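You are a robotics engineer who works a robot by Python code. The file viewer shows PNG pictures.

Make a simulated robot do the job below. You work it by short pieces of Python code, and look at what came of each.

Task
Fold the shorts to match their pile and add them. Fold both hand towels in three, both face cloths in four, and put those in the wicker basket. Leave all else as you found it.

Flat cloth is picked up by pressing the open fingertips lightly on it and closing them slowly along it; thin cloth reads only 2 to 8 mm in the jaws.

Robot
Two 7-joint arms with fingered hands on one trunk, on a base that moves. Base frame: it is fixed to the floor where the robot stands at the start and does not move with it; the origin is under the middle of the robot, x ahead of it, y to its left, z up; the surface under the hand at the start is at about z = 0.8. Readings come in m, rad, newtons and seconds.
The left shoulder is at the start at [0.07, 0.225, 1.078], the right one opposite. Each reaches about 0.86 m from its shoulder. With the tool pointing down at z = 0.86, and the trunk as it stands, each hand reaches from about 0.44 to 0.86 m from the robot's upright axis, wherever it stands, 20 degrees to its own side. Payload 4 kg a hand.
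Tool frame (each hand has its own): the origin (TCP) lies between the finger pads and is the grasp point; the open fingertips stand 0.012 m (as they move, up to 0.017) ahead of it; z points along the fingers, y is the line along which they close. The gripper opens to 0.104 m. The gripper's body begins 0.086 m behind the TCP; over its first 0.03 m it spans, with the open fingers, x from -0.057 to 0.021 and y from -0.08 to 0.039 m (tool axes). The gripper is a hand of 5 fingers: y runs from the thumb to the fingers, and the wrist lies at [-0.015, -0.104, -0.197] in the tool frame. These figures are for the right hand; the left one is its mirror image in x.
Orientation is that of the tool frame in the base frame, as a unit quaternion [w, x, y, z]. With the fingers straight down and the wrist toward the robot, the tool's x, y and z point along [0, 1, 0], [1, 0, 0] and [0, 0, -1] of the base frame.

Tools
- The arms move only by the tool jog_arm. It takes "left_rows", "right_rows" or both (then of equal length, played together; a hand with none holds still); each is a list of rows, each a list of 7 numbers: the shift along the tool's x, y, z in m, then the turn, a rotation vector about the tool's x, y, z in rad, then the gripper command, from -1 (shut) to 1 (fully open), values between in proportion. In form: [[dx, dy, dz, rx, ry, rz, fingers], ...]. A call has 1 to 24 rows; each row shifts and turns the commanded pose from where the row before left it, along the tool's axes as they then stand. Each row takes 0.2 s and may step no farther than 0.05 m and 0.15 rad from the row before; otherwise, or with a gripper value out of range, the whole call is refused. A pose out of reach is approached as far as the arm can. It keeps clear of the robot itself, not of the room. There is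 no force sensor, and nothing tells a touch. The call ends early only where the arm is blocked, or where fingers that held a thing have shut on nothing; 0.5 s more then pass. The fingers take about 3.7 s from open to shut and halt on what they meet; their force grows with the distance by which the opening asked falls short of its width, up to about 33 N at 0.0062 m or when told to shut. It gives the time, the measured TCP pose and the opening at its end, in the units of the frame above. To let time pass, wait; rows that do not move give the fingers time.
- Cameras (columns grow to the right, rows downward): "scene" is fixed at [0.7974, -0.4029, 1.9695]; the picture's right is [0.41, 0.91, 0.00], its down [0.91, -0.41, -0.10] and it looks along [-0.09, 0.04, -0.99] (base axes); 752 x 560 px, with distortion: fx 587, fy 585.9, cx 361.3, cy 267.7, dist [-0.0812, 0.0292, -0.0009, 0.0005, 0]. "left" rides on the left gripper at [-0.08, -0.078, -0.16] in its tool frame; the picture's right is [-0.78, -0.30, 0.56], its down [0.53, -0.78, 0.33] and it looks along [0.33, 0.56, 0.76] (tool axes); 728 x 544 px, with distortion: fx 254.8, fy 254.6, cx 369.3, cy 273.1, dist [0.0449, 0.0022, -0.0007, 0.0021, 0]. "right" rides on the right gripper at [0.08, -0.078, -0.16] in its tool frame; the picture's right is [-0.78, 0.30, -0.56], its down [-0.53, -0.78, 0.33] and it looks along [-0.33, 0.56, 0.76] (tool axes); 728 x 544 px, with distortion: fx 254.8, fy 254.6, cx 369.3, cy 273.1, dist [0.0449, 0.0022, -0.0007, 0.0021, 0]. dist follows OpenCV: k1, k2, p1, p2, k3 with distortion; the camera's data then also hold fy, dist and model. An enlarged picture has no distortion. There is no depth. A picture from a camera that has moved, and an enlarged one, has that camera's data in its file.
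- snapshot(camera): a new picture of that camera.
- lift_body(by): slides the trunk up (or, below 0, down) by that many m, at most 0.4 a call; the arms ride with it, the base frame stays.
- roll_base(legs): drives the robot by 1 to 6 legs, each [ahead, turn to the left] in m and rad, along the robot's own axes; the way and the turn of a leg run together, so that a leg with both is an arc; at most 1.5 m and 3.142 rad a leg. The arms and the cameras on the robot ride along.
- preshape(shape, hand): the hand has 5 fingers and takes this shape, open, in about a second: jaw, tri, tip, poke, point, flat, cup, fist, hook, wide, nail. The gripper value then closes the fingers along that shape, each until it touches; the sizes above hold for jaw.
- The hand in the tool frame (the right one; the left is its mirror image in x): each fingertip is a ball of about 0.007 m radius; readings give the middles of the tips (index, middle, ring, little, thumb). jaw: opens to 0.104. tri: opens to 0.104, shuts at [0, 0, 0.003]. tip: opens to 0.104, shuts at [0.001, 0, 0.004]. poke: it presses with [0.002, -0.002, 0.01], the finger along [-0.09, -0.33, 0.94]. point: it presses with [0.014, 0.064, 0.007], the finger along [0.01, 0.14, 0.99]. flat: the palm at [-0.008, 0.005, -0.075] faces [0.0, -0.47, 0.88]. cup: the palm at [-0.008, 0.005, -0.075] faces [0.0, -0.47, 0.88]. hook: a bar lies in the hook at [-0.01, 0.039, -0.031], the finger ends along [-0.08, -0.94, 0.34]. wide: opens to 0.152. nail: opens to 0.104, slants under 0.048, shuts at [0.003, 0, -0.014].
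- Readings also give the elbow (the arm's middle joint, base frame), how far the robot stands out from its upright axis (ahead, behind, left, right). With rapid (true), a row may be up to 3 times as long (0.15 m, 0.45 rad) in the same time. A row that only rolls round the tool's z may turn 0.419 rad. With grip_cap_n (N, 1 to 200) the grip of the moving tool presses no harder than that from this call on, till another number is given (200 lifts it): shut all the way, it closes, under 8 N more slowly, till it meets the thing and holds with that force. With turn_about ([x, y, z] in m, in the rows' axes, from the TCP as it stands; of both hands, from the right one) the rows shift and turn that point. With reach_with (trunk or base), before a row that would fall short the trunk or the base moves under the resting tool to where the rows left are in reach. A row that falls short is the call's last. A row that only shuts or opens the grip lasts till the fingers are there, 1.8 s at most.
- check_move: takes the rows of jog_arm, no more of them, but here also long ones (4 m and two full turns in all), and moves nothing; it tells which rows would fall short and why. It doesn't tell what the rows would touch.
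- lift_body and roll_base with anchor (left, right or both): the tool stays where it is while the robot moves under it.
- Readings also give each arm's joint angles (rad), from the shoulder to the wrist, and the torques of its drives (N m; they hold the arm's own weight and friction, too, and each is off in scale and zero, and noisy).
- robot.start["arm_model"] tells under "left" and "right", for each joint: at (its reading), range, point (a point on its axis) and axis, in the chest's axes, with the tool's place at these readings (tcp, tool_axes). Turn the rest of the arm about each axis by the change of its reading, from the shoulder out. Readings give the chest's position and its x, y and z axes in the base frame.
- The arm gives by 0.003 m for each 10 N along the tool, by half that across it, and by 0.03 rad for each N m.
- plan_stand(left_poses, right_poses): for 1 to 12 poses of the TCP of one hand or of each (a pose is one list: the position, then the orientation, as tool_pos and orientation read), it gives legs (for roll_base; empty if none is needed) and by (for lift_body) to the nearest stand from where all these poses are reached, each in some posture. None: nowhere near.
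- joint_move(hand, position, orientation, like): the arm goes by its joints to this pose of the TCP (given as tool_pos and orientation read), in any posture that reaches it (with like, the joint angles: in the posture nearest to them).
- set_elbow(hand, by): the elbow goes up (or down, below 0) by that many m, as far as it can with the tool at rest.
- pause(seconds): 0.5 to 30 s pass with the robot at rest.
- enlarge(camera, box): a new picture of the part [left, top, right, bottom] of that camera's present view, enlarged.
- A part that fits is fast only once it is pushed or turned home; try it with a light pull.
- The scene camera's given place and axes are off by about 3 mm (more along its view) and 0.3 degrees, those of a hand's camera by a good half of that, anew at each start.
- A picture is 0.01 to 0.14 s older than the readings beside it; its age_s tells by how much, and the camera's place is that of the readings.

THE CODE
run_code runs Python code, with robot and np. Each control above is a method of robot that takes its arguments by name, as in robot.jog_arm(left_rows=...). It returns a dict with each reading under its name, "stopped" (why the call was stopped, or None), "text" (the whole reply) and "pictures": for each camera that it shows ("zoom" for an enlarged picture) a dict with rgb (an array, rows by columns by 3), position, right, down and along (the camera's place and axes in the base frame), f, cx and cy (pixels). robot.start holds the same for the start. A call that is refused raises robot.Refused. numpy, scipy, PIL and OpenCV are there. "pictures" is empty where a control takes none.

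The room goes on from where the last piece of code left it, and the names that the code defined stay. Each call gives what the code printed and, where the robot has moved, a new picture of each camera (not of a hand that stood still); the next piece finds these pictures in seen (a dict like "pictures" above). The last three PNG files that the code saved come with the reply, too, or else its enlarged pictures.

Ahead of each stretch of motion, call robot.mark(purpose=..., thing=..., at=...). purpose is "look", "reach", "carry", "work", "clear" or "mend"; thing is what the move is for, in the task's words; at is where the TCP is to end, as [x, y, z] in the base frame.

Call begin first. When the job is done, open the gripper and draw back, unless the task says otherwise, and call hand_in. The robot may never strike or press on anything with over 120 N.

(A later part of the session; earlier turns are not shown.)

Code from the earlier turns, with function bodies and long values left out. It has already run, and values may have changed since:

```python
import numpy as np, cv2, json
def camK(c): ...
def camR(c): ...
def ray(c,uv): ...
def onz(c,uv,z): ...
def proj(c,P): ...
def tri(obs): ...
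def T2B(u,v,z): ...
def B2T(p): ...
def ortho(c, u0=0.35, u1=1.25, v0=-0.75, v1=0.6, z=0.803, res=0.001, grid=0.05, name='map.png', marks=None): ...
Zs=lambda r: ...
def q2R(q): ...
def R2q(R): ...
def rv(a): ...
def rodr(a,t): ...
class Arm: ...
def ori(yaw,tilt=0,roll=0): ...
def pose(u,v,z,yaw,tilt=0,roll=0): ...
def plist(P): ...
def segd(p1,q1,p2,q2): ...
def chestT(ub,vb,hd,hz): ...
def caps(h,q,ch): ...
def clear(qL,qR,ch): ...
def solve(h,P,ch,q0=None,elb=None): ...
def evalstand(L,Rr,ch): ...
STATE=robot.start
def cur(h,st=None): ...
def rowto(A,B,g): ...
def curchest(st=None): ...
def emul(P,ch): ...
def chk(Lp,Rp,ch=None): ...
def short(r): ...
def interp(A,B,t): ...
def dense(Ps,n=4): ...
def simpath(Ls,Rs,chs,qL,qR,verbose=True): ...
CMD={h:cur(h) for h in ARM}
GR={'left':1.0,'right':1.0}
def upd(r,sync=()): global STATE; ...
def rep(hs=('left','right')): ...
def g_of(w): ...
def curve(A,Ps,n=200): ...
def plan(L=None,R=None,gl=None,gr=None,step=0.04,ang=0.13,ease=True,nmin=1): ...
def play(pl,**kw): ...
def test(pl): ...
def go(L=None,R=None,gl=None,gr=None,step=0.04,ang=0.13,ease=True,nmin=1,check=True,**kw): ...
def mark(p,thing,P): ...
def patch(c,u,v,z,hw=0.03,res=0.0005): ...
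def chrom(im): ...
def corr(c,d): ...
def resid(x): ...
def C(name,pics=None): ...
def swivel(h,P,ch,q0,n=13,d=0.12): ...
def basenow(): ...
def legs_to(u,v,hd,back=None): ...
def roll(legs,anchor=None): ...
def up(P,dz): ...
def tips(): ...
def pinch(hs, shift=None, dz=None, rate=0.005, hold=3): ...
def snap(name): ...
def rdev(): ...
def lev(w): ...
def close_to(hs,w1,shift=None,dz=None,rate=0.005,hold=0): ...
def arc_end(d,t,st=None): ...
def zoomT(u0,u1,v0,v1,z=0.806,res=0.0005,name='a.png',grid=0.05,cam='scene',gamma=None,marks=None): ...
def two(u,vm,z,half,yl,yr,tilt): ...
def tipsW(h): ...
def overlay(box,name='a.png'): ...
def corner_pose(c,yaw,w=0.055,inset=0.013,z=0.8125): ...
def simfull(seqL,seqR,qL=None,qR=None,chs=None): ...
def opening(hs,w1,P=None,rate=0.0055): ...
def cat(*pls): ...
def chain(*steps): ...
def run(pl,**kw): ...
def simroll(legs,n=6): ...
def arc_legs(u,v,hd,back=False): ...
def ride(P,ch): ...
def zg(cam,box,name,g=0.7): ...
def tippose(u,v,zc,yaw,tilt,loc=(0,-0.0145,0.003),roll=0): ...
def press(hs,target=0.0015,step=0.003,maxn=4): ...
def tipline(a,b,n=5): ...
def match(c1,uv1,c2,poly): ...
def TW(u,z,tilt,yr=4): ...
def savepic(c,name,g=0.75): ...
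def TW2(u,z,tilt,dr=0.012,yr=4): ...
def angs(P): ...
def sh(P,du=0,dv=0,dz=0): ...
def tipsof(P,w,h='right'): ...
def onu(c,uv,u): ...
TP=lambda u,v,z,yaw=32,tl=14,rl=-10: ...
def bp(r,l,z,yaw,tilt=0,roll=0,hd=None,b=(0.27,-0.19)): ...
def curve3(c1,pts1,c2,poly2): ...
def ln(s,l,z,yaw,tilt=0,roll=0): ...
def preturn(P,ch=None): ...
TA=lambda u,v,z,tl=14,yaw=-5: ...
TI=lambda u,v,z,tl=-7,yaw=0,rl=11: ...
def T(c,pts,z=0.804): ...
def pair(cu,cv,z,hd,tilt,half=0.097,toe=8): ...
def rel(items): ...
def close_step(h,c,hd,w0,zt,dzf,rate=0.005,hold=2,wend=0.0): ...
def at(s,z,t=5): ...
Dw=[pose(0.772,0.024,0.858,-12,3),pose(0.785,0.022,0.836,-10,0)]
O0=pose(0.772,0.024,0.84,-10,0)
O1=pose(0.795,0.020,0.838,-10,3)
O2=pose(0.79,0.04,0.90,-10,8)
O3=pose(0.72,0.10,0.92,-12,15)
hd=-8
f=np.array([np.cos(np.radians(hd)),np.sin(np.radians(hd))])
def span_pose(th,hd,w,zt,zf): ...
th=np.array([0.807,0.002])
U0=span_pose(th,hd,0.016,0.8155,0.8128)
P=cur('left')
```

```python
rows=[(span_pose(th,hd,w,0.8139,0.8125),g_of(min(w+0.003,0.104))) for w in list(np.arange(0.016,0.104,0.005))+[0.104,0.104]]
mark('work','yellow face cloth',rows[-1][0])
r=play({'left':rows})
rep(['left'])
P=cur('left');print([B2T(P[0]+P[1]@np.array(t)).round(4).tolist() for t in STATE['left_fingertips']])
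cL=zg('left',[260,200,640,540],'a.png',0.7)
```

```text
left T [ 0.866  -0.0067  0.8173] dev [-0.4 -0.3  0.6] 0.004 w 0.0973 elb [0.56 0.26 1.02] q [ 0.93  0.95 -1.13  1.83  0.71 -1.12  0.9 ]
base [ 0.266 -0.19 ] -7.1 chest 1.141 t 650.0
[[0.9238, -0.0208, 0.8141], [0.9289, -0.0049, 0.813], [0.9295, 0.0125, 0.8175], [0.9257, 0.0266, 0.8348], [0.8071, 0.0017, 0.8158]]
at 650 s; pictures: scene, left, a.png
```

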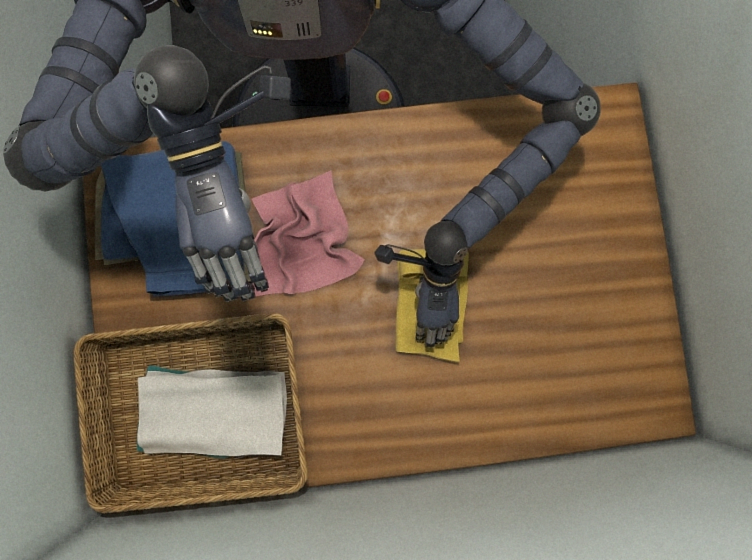

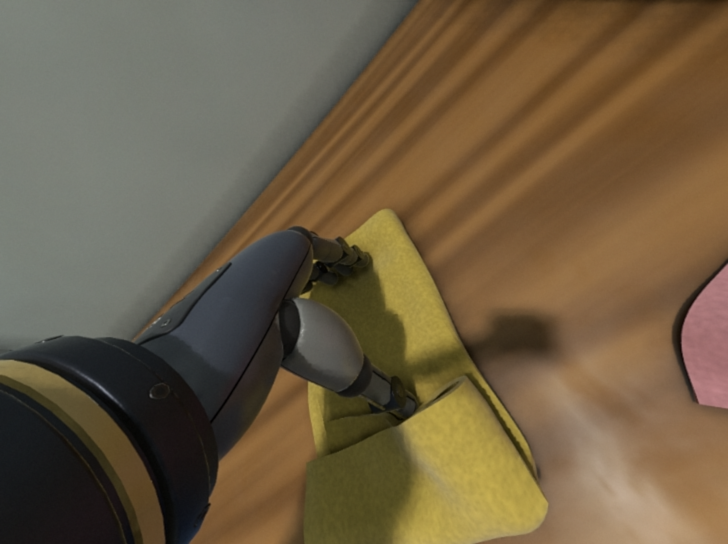

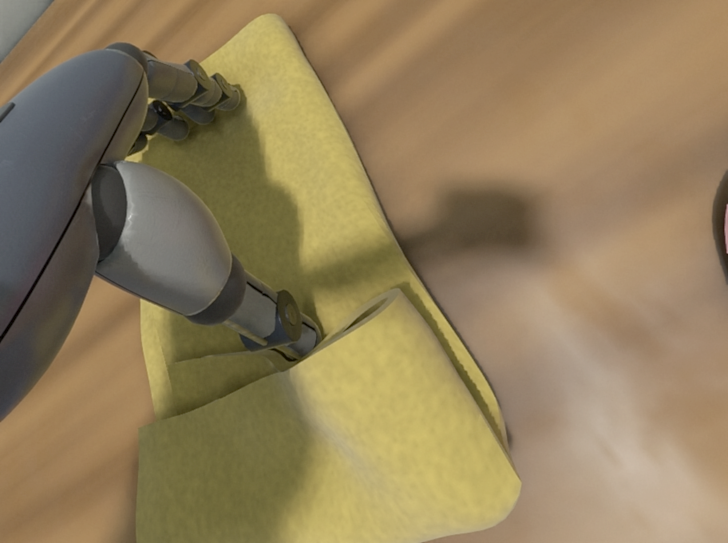

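```python
w=0.10
V1=span_pose(th-0.005*f,hd,w,0.8147,0.822);V2=span_pose(th-0.06*f,hd,w,0.8147,0.826);V3=span_pose(th-0.085*f,hd,0.085,0.825,0.836);V4=span_pose(th-0.075*f+np.array([0,0.01]),hd,0.07,0.875,0.882)
print(short(chk([V1,V2,V3,V4],None)));simfull([V1,V2,V3,V4],[CMD['right']]*4)
mark('work','yellow face cloth',V3)
r=go(L=[V1,V2,V3,V4],gl=[g_of(0.104),g_of(w),g_of(0.09),g_of(0.07)],step=[0.008,0.013,0.013,0.02])
rep(['left'])
cL=zg('left',[300,150,640,500],'a.png',0.7)
cS=zoomT(0.66,1.02,-0.14,0.16,res=0.0004,name='c.png',gamma=0.9)
```

```text
every row is in reach
left fingertips at the last pose, as n
0 err 0.0 arm/wall/body [0.32 0.1  0.25] eL [0.56 0.26 1.02] eR [ 0.61 -0.54  1.2 ] [ 0.9  0.9 -1.1  1.8  0.7 -1.1  0.9] [ 1.7  0.3 -0.9  1.8  0.8 -1.7  0.9]
1 err 0.0 arm/wall/body [0.32 0.1  0.25] eL [0.55 0.27 1.02] eR [ 0.61 -0.54  1.2 ] [ 0.9  1.  -1.1  1.9  0.6 -1.1  1. ] [ 1.7  0.3 -0.9  1.8  0.8 -1.7  0.9]
2 err 0.0 arm/wall/body [0.33 0.1  0.25] eL [0.52 0.3  1.04] eR [ 0.61 -0.54  1.2 ] [ 0.8  1.1 -1.1  2.1  0.5 -1.1  1.1] [ 1.7  0.3 -0.9  1.8  0.8 -1.7  0.9]
3 err 0.0 arm/wall/body [0.34 0.1  0.25] eL [0.5  0.31 1.05] eR [ 0.61 -0.54  1.2 ] [ 0.8  1.2 -1.1  2.3  0.5 -1.1  1.2] [ 1.7  0.3 -0.9  1.8  0.8 -1.7  0.9]
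4 err 0.0 arm/wall/body [0.32 0.1  0.25] eL [0.5  0.32 1.07] eR [ 0.61 -0.54  1.2 ] [ 0.9  1.2 -1.1  2.3  0.7 -1.2  1.1] [ 1.7  0.3 -0.9  1.8  0.8 -1.7  0.9]
left T [0.7741 0.0159 0.8817] dev [-0.8 -0.7 -0.3] 0.007 w 0.0644 elb [0.5  0.32 1.07] q [ 0.87  1.24 -1.06  2.29  0.65 -1.19  1.1 ]
base [ 0.266 -0.19 ] -7.1 chest 1.142 t 653.0
at 653 s; pictures: scene, left, a.png, c.png
```

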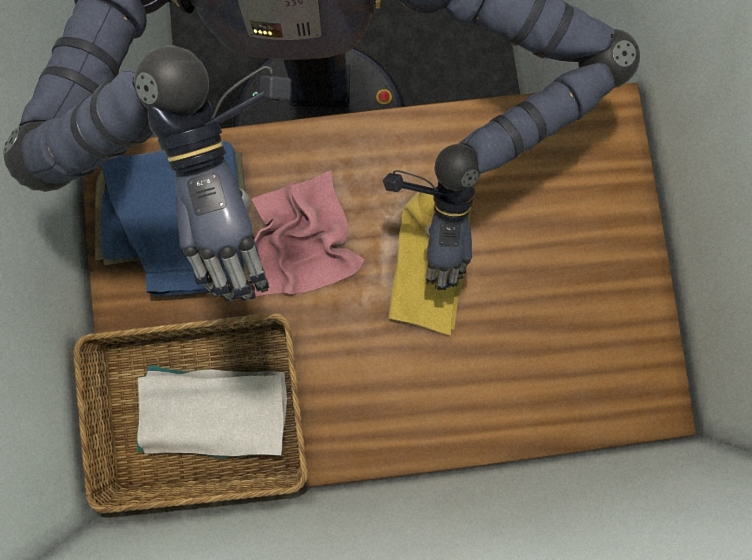

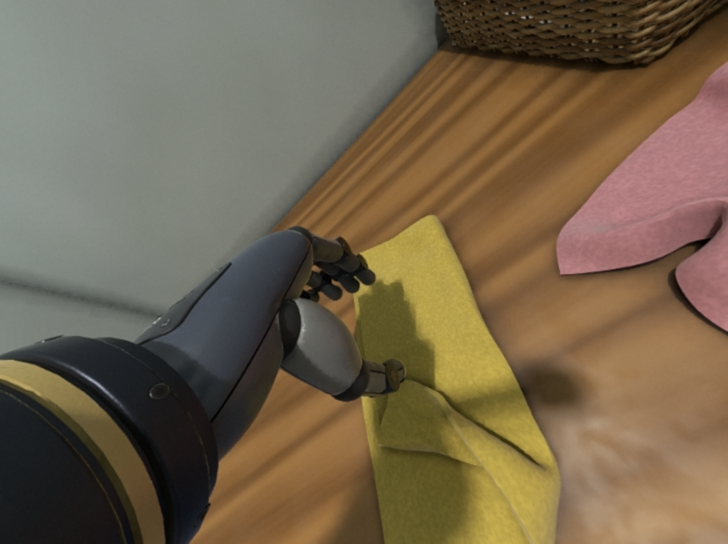

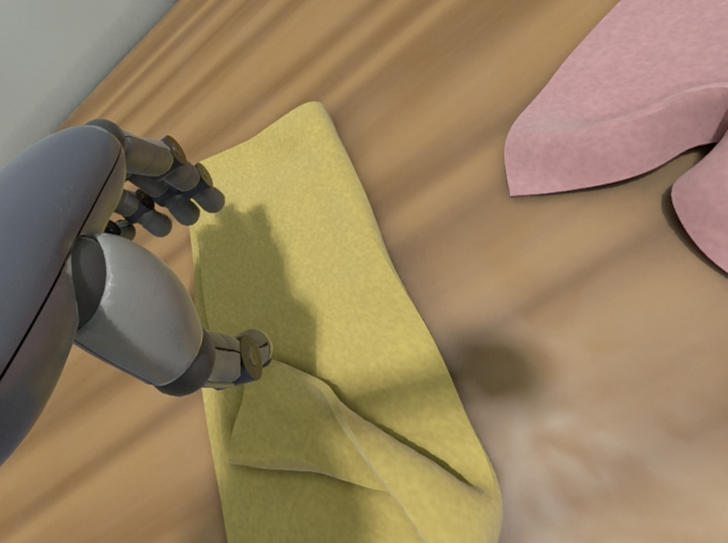

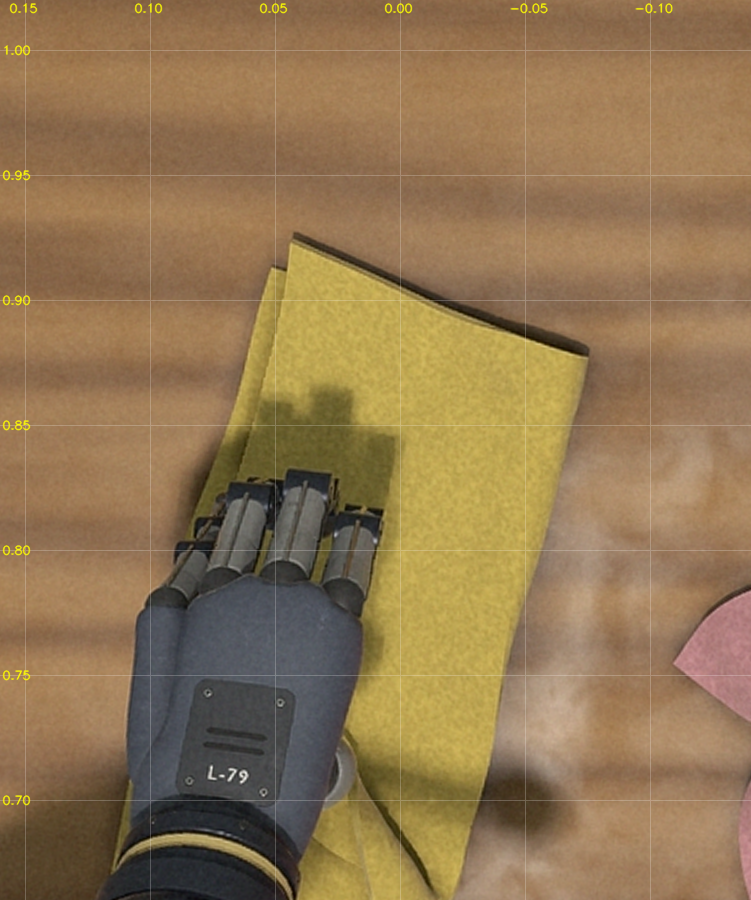

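```python
Hv=pose(0.86,0.0,0.87,-14,3)
mark('reach','yellow face cloth',Hv)
cL=zg('left',[330,340,640,543],'a.png',0.7)
print(T(snap('left'),[(405,377),(440,395),(548,468),(378,445),(480,465),(500,500),(527,540),(560,480),(558,540),(385,540)],0.81))
```

```text
[[0.752, 0.044], [0.725, 0.022], [0.662, -0.016], [0.718, 0.094], [0.676, 0.021], [0.658, 0.02], [0.64, 0.018], [0.656, -0.018], [0.636, 0.002], [0.666, 0.114]]
at 653 s; pictures: a.png
```

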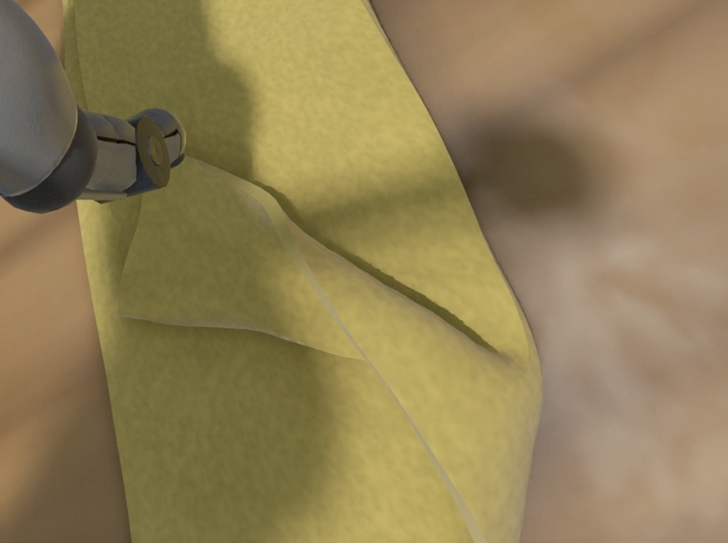

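```python
w=0.07;hd=-16
X0=pose(0.835,0.001,0.8168,hd,lev(w)-0.3)
print(short(chk([up(X0,0.025),X0],None)));simfull([up(X0,0.025),X0],[CMD['right']]*2)
mark('reach','yellow face cloth',X0)
r=go(L=[up(X0,0.025),X0],gl=g_of(w),step=[0.025,0.01])
print(press(['left'],0.002,step=0.002));rep(['left'])
P=cur('left');print([B2T(P[0]+P[1]@np.array(t)).round(4).tolist() for t in STATE['left_fingertips']])
```

```text
every row is in reach
left fingertips at the last pose, as n
0 err 0.0 arm/wall/body [0.32 0.1  0.25] eL [0.5  0.32 1.07] eR [ 0.61 -0.54  1.2 ] [ 0.9  1.2 -1.1  2.3  0.7 -1.2  1.1] [ 1.7  0.3 -0.9  1.8  0.8 -1.7  0.9]
1 err 0.0 arm/wall/body [0.32 0.1  0.25] eL [0.54 0.29 1.04] eR [ 0.61 -0.54  1.2 ] [ 0.9  1.1 -1.1  2.   0.8 -1.1  0.8] [ 1.7  0.3 -0.9  1.8  0.8 -1.7  0.9]
2 err 0.0 arm/wall/body [0.33 0.1  0.25] eL [0.54 0.28 1.04] eR [ 0.61 -0.54  1.2 ] [ 0.9  1.1 -1.1  1.9  0.7 -1.   0.8] [ 1.7  0.3 -0.9  1.8  0.8 -1.7  0.9]
{'left': np.float64(0.0018)}
left T [8.344e-01 4.000e-04 8.171e-01] dev [-0.6 -0.6  1.8] 0.008 w 0.0692 elb [0.54 0.28 1.04] q [ 0.89  1.06 -1.14  1.94  0.74 -1.01  0.82]
base [ 0.266 -0.19 ] -7.1 chest 1.141 t 655.4
[[0.8734, -0.017, 0.8146], [0.8782, -0.0002, 0.8143], [0.8836, 0.016, 0.8178], [0.8863, 0.0296, 0.8305], [0.7925, 0.0115, 0.813]]
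at 655 s; pictures: scene, left
```

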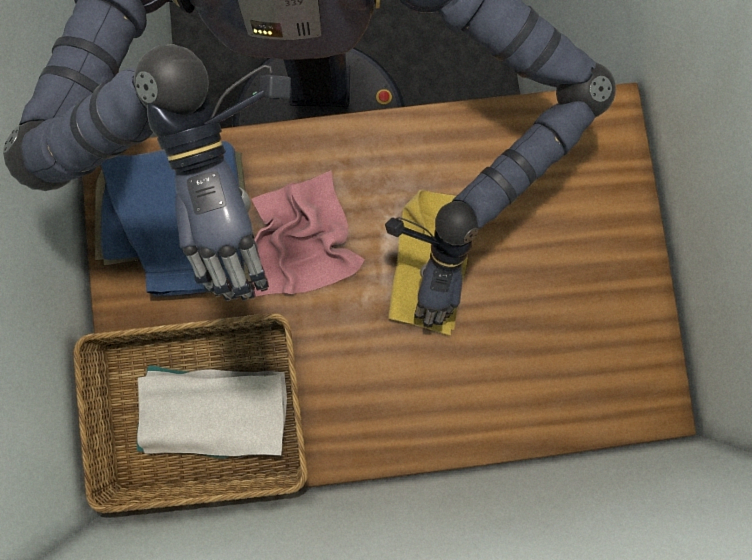

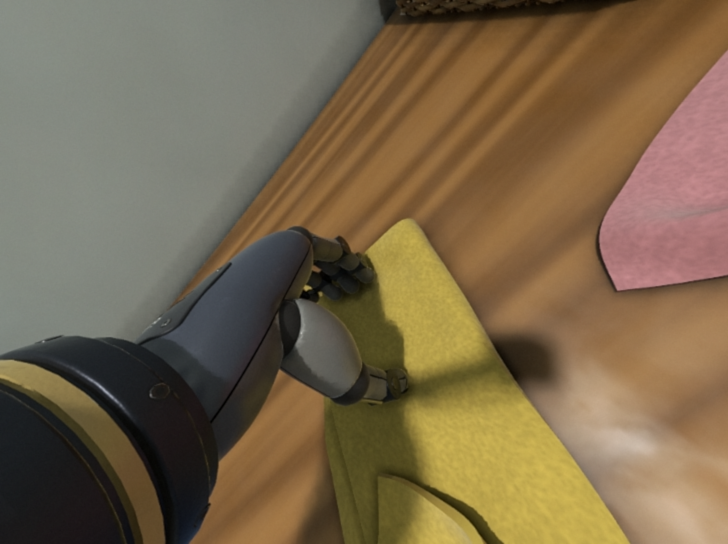

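```python
P=CMD['left'];X2=(P[0],P[1]@rv([np.radians(0.6),0,0]))
mark('work','yellow face cloth',X2)
r=play({'left':[(X2,GR['left'])]})
r=close_to(['left'],0.0,hold=2)
rep(['left']);tips()
cL=zg('left',[280,200,560,410],'b.png',0.7)
if STATE['left_grip_width']>0.006:
    Gw=[pose(0.83,0.003,0.87,-15,5),pose(0.86,0.0,0.98,-12,8),pose(0.97,-0.02,1.04,-8,12)]
    r=go(L=Gw,step=[0.02,0.035,0.035])
    rep(['left'])
    cL=zg('left',[290,230,590,480],'a.png',0.7);cR=zg('right',[0,230,230,460],'c.png',0.7)
```

```text
left T [8.345e-01 2.000e-04 8.177e-01] dev [-0.5 -0.8  2.4] 0.008 w 0.0103 elb [0.53 0.29 1.04] q [ 0.87  1.08 -1.14  1.96  0.7  -0.98  0.84]
base [ 0.266 -0.19 ] -7.1 chest 1.141 t 660.0
left [[-0.0049, 0.0165, 0.0045], [0.0102, 0.0141, 0.004], [0.0278, 0.0114, 0.0009], [-0.0021, -0.0023, -0.0001]] [6.94, 4.76, 5.66, 2.16, 0.05, 0.04, -0.13]
right [[0.0057, 0.0272, 0.0038], [-0.011, 0.0273, 0.0043], [-0.0268, 0.0288, 0.0006], [-0.0003, -0.0281, 0.0025]] [10.55, 0.0, 4.73, -0.25, -1.08, 0.81, -0.05]
left T [ 0.9694 -0.0205  1.0391] dev [-0.6 -0.5 -0.9] 0.007 w 0.0067 elb [0.63 0.22 1.09] q [ 1.32  0.8  -0.99  1.61  0.87 -1.3   0.67]
base [ 0.266 -0.19 ] -7.1 chest 1.141 t 662.7
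at 664 s; pictures: scene, left, b.png, a.png, c.png
```

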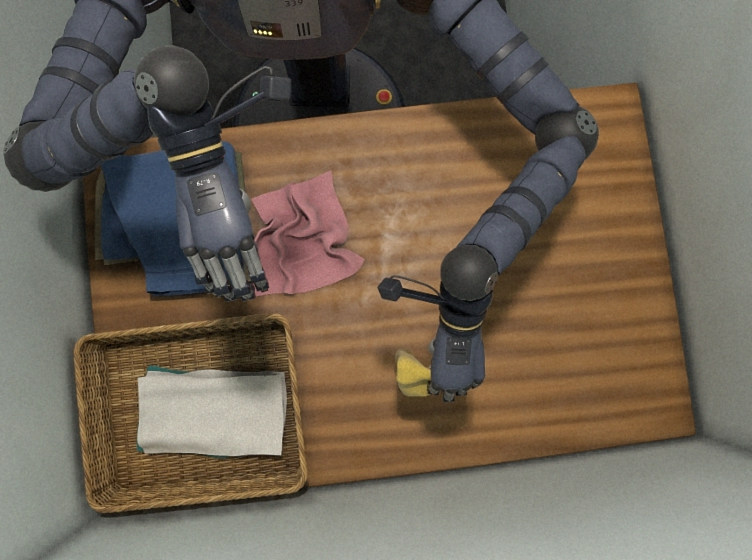

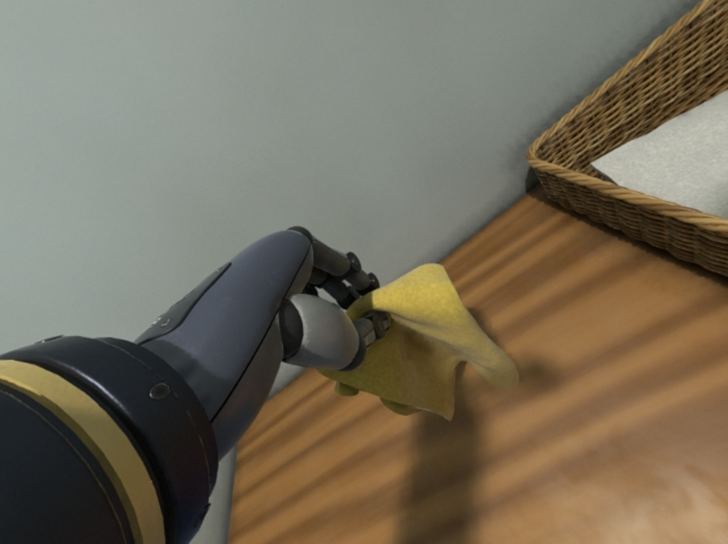

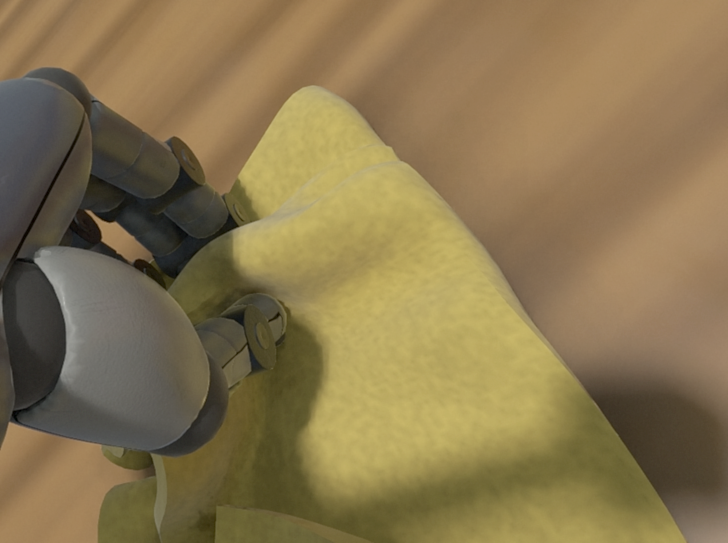

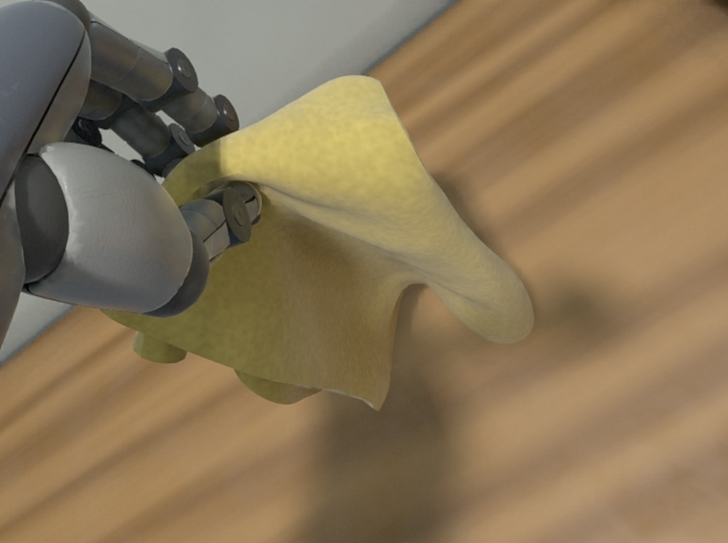

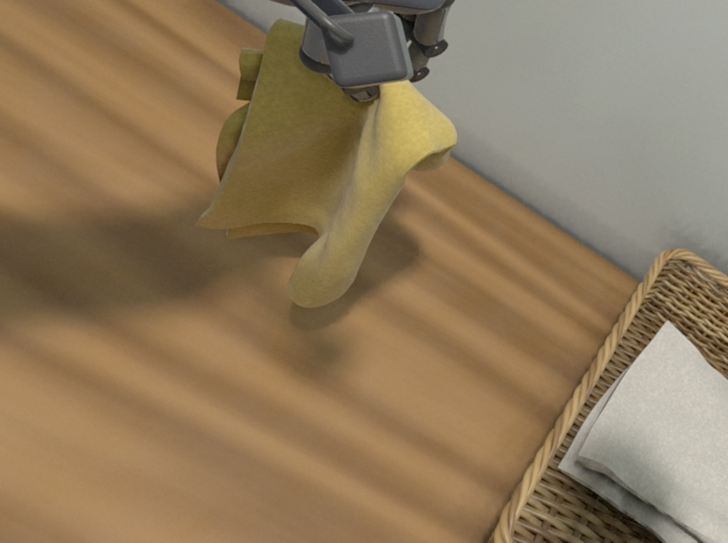

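```python
rel([('outer corner',(378,408),(197,223)),('tube end',(512,340),(312,305)),('end mid',(420,285),(316,232))])
```

```text
outer corner fwd -0.038 left 0.033 z 0.884 [0.0006, 0.0006]
tube end fwd -0.020 left -0.042 z 0.853 [0.0074, 0.0074]
end mid fwd 0.006 left -0.012 z 0.886 [0.0005, 0.0005]
at 664 s; pictures: none, as the robot has not moved
```

```python
hd2=-5;f=np.array([np.cos(np.radians(hd2)),np.sin(np.radians(hd2))]);cF=np.array([0.82,0.0])
Dw=[at(0.25,1.01,16),at(0.24,0.972,18),at(0.11,0.942,16),at(0.04,0.905,10),at(-0.005,0.872,6)]
print(short(chk(Dw,None)));simfull(Dw,[CMD['right']]*len(Dw))
r=go(L=Dw,step=[0.03,0.015,0.025,0.02,0.015])
rep(['left'])
cS=zoomT(0.74,1.06,-0.16,0.16,res=0.0004,name='c.png',gamma=0.9);cR=zg('right',[0,280,200,480],'b.png',0.7)
```

```text
every row is in reach
left fingertips at the last pose, as n
0 err 0.0 arm/wall/body [0.17 0.1  0.25] eL [0.63 0.22 1.09] eR [ 0.61 -0.54  1.2 ] [ 1.3  0.8 -1.   1.6  0.9 -1.3  0.7] [ 1.7  0.3 -0.9  1.8  0.8 -1.7  0.9]
1 err 0.0 arm/wall/body [0.18 0.1  0.25] eL [0.66 0.16 1.09] eR [ 0.61 -0.54  1.2 ] [ 1.3  0.6 -1.   1.2  0.8 -1.1  0.6] [ 1.7  0.3 -0.9  1.8  0.8 -1.7  0.9]
2 err 0.0 arm/wall/body [0.22 0.1  0.25] eL [0.65 0.18 1.06] eR [ 0.61 -0.54  1.2 ] [ 1.2  0.6 -1.   1.3  0.7 -1.   0.7] [ 1.7  0.3 -0.9  1.8  0.8 -1.7  0.9]
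3 err 0.0 arm/wall/body [0.23 0.1  0.25] eL [0.58 0.25 1.05] eR [ 0.61 -0.54  1.2 ] [ 1.1  0.9 -1.   1.9  0.6 -1.2  0.9] [ 1.7  0.3 -0.9  1.8  0.8 -1.7  0.9]
4 err 0.0 arm/wall/body [0.25 0.1  0.25] eL [0.55 0.28 1.05] eR [ 0.61 -0.54  1.2 ] [ 1.   1.  -1.   2.1  0.6 -1.2  1. ] [ 1.7  0.3 -0.9  1.8  0.8 -1.7  0.9]
5 err 0.0 arm/wall/body [0.28 0.1  0.25] eL [0.53 0.29 1.04] eR [ 0.61 -0.54  1.2 ] [ 0.9  1.1 -1.1  2.2  0.6 -1.2  1.1] [ 1.7  0.3 -0.9  1.8  0.8 -1.7  0.9]
left T [8.146e-01 5.000e-04 8.710e-01] dev [-0.4  0.1 -1. ] 0.004 w 0.0046 elb [0.53 0.29 1.05] q [ 0.9   1.1  -1.08  2.15  0.61 -1.24  1.09]
base [ 0.266 -0.19 ] -7.1 chest 1.141 t 670.2
at 670 s; pictures: scene, left, c.png, b.png
```

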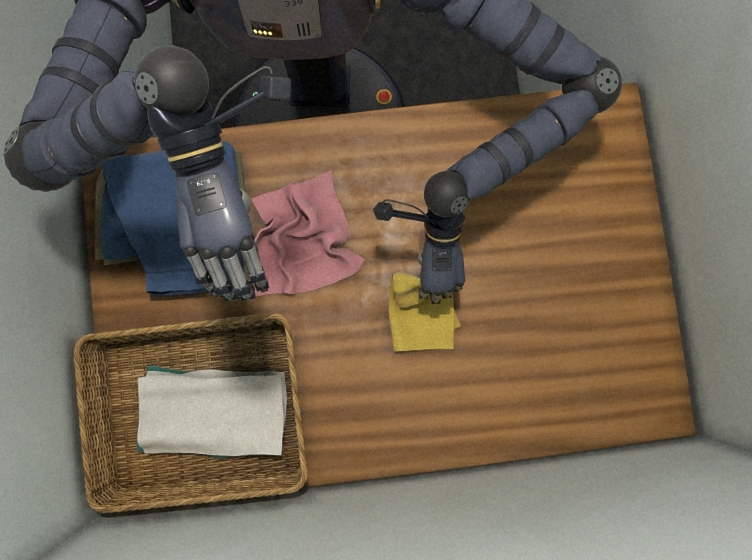

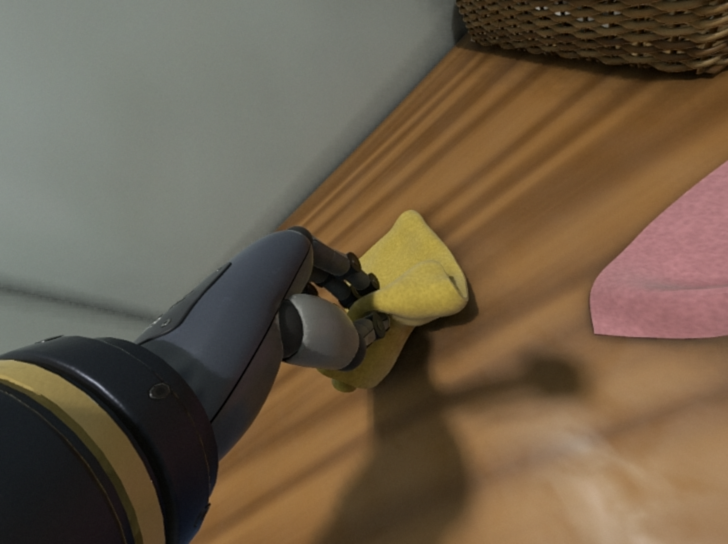

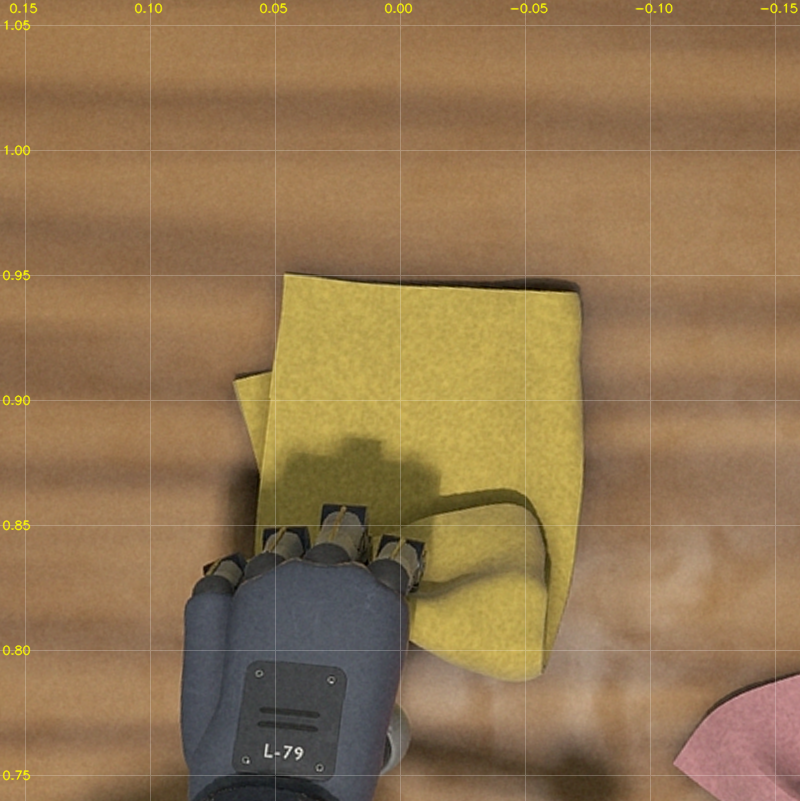

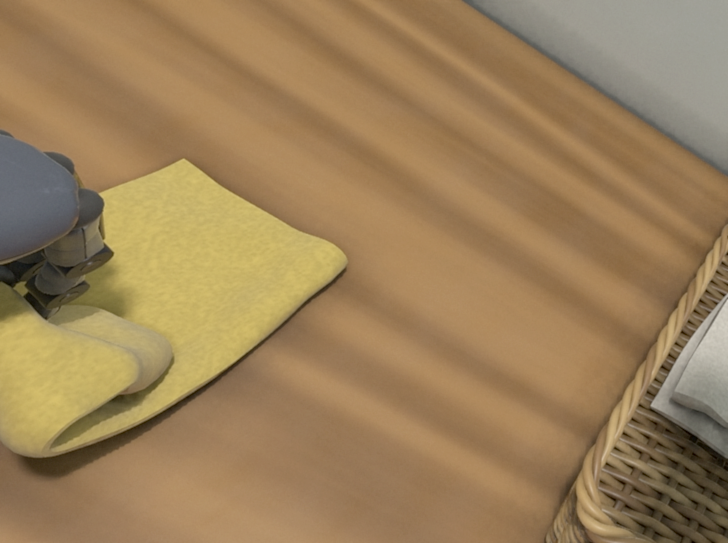

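```python
Dw=[pose(0.845,-0.002,0.882,-4,4),pose(0.89,-0.005,0.868,-3,3),pose(0.922,-0.008,0.843,-2,2)]
r=go(L=Dw,step=0.015)
rep(['left'])
cS=zoomT(0.78,1.06,-0.14,0.14,res=0.00035,name='c.png',gamma=0.9);cR=zg('right',[0,280,200,430],'b.png',0.7);cL=zg('left',[290,200,590,450],'a.png',0.7)
```

```text
left T [ 0.9213 -0.0077  0.8423] dev [-0.7  0.3 -0.7] 0.001 w 0.0032 elb [0.59 0.23 1.02] q [ 1.    0.84 -1.1   1.67  0.69 -1.18  0.9 ]
base [ 0.266 -0.19 ] -7.1 chest 1.141 t 672.6
at 673 s; pictures: scene, left, c.png, b.png, a.png
```

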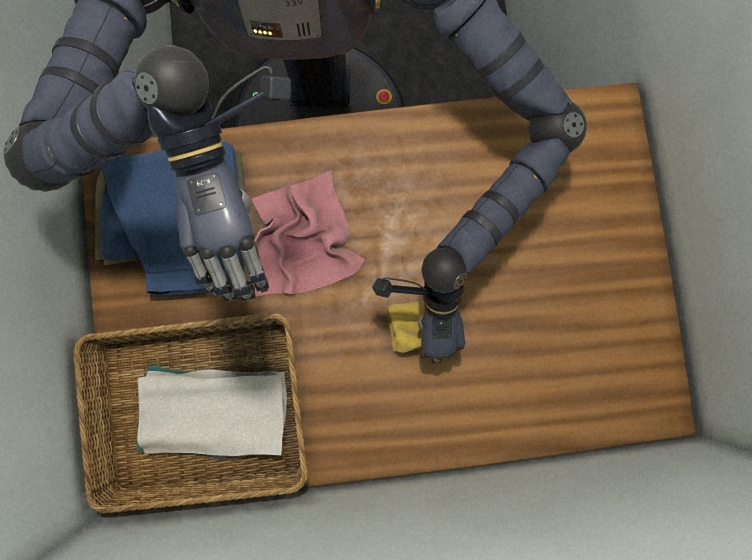

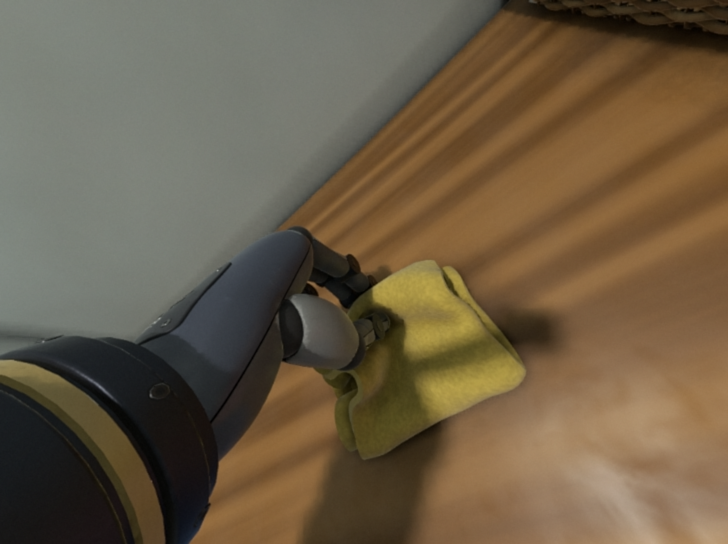

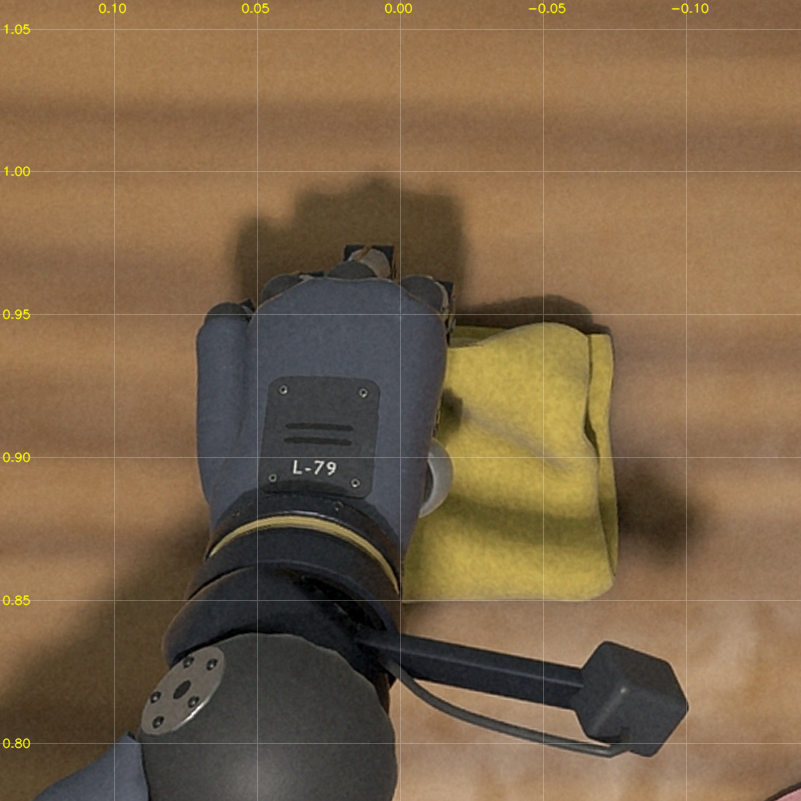

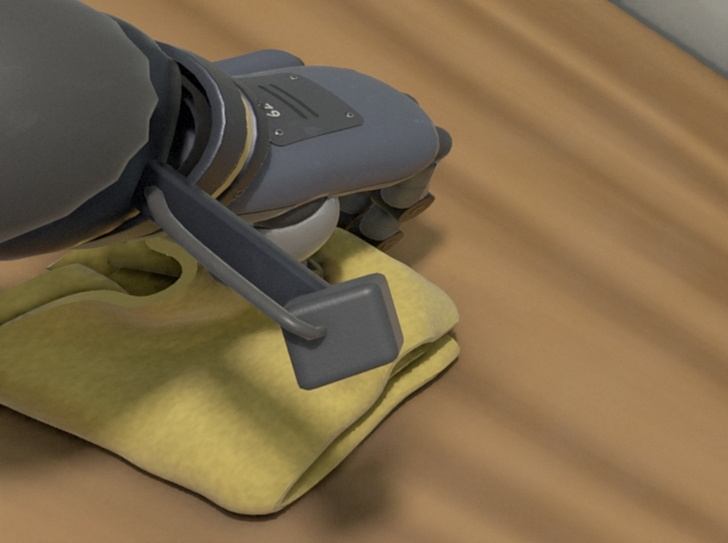

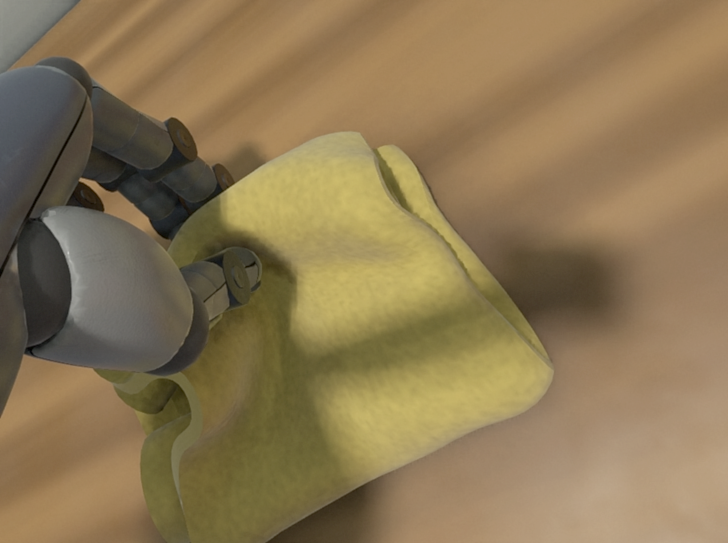

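```python
Dw=[pose(0.918,-0.008,0.872,-2,18),pose(0.903,-0.007,0.878,-2,38)]
print(short(chk(Dw,None)));simfull(Dw,[CMD['right']]*2)
r=go(L=Dw,step=0.012,ang=0.1)
rep(['left'])
cS=zoomT(0.78,1.06,-0.14,0.14,res=0.00035,name='c.png',gamma=0.9);cR=zg('right',[0,280,200,430],'b.png',0.7);cL=zg('left',[290,200,590,450],'a.png',0.7)
```

```text
every row is in reach
left fingertips at the last pose, as n
0 err 0.0 arm/wall/body [0.3  0.1  0.25] eL [0.59 0.23 1.02] eR [ 0.61 -0.54  1.2 ] [ 1.   0.8 -1.1  1.7  0.7 -1.2  0.9] [ 1.7  0.3 -0.9  1.8  0.8 -1.7  0.9]
1 err 0.0 arm/wall/body [0.3  0.1  0.25] eL [0.57 0.26 1.02] eR [ 0.61 -0.54  1.2 ] [ 0.9  0.9 -1.1  1.9  0.4 -1.1  1.1] [ 1.7  0.3 -0.9  1.8  0.8 -1.7  0.9]
2 err 0.0 arm/wall/body [0.31 0.1  0.25] eL [0.53 0.27 0.99] eR [ 0.61 -0.54  1.2 ] [ 0.7  1.  -1.1  2.  -0.2 -1.   1.5] [ 1.7  0.3 -0.9  1.8  0.8 -1.7  0.9]
left T [ 0.9023 -0.0068  0.8775] dev [-0.7  0.2 -0.5] 0.004 w 0.0025 elb [0.52 0.27 0.99] q [ 0.67  0.98 -1.05  2.01 -0.24 -1.    1.46]
base [ 0.266 -0.19 ] -7.1 chest 1.141 t 674.5
at 675 s; pictures: scene, left, c.png, b.png, a.png
```

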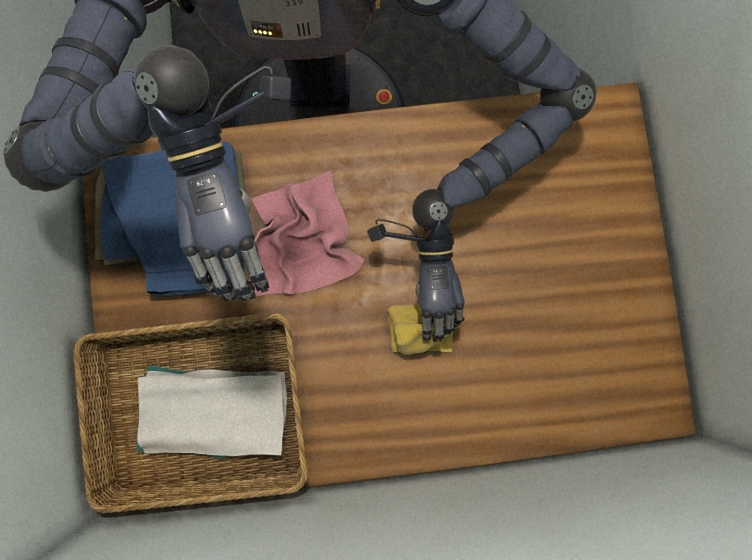

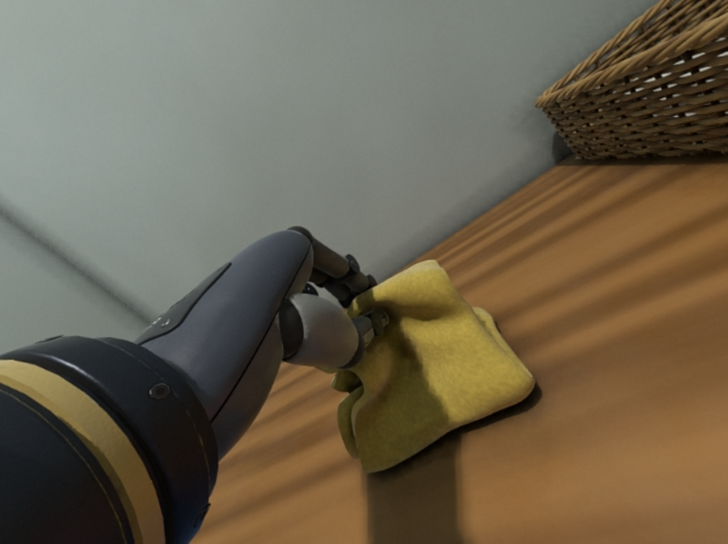

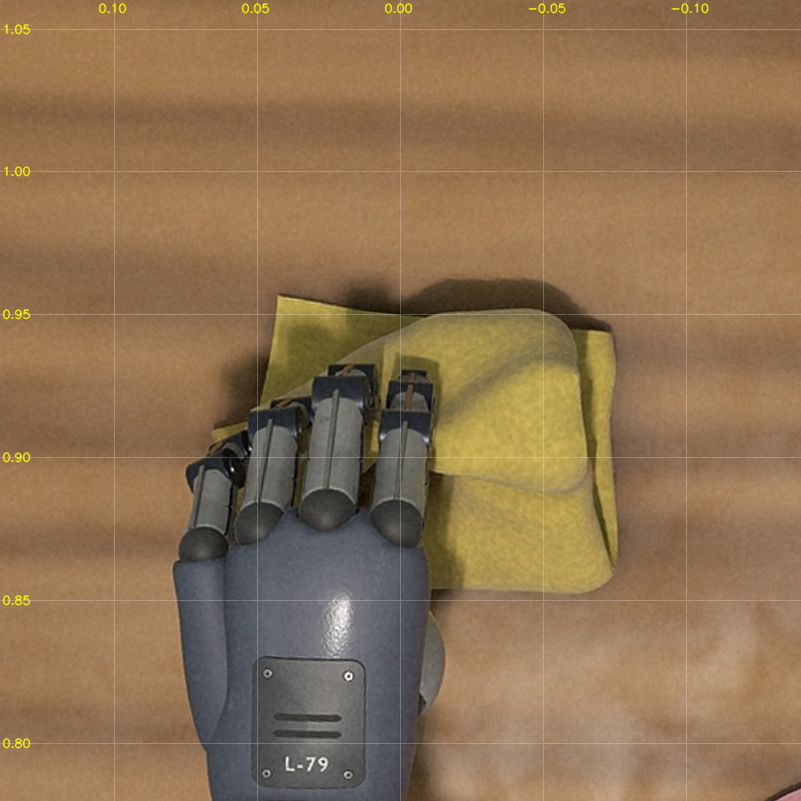

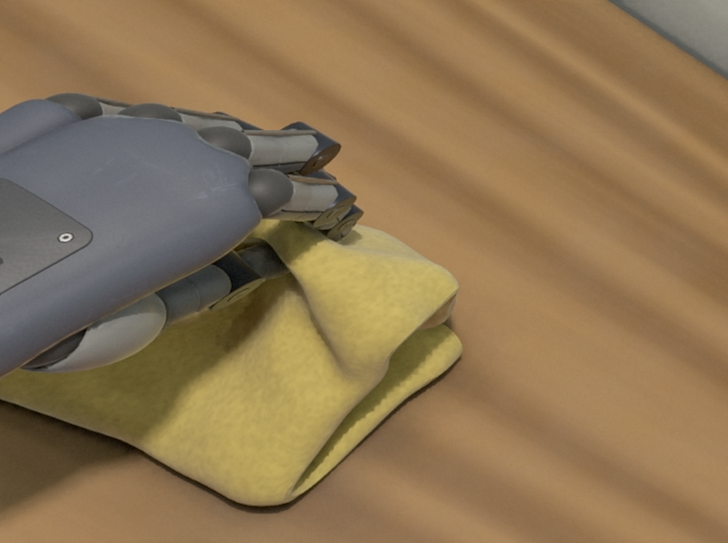

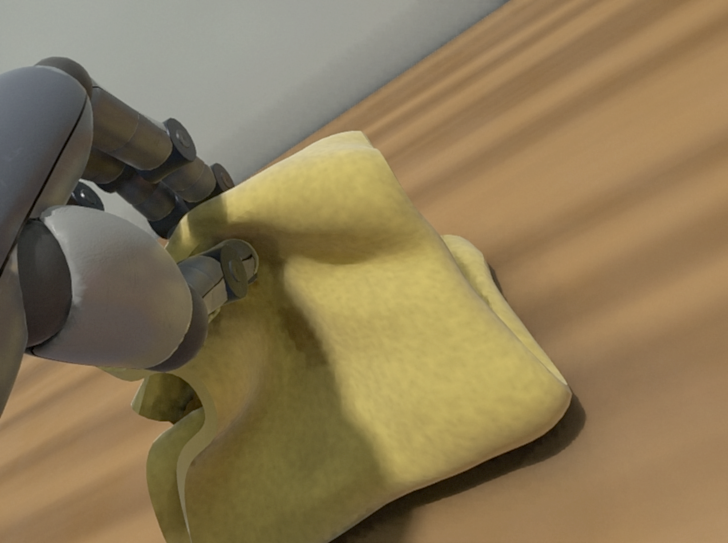

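```python
Dw=[pose(0.925,-0.008,0.872,-15,42),pose(0.925,-0.008,0.856,-15,42),pose(0.905,-0.007,0.843,-10,36)]
print(short(chk(Dw,None)))
r=go(L=Dw,step=0.008,ang=0.08)
rep(['left'])
cS=zoomT(0.78,1.06,-0.14,0.14,res=0.00035,name='c.png',gamma=0.9);cR=zg('right',[0,280,200,430],'b.png',0.7);cL=zg('left',[290,200,590,450],'a.png',0.7)
```

```text
every row is in reach
left fingertips at the last pose, as n
left T [ 0.904  -0.0072  0.8424] dev [-1.  -0.2 -0.6] 0.004 w 0.0025 elb [0.52 0.28 1.  ] q [ 0.66  1.02 -1.09  1.92 -0.26 -0.76  1.48]
base [ 0.266 -0.19 ] -7.1 chest 1.142 t 677.3
at 677 s; pictures: scene, left, c.png, b.png, a.png
```

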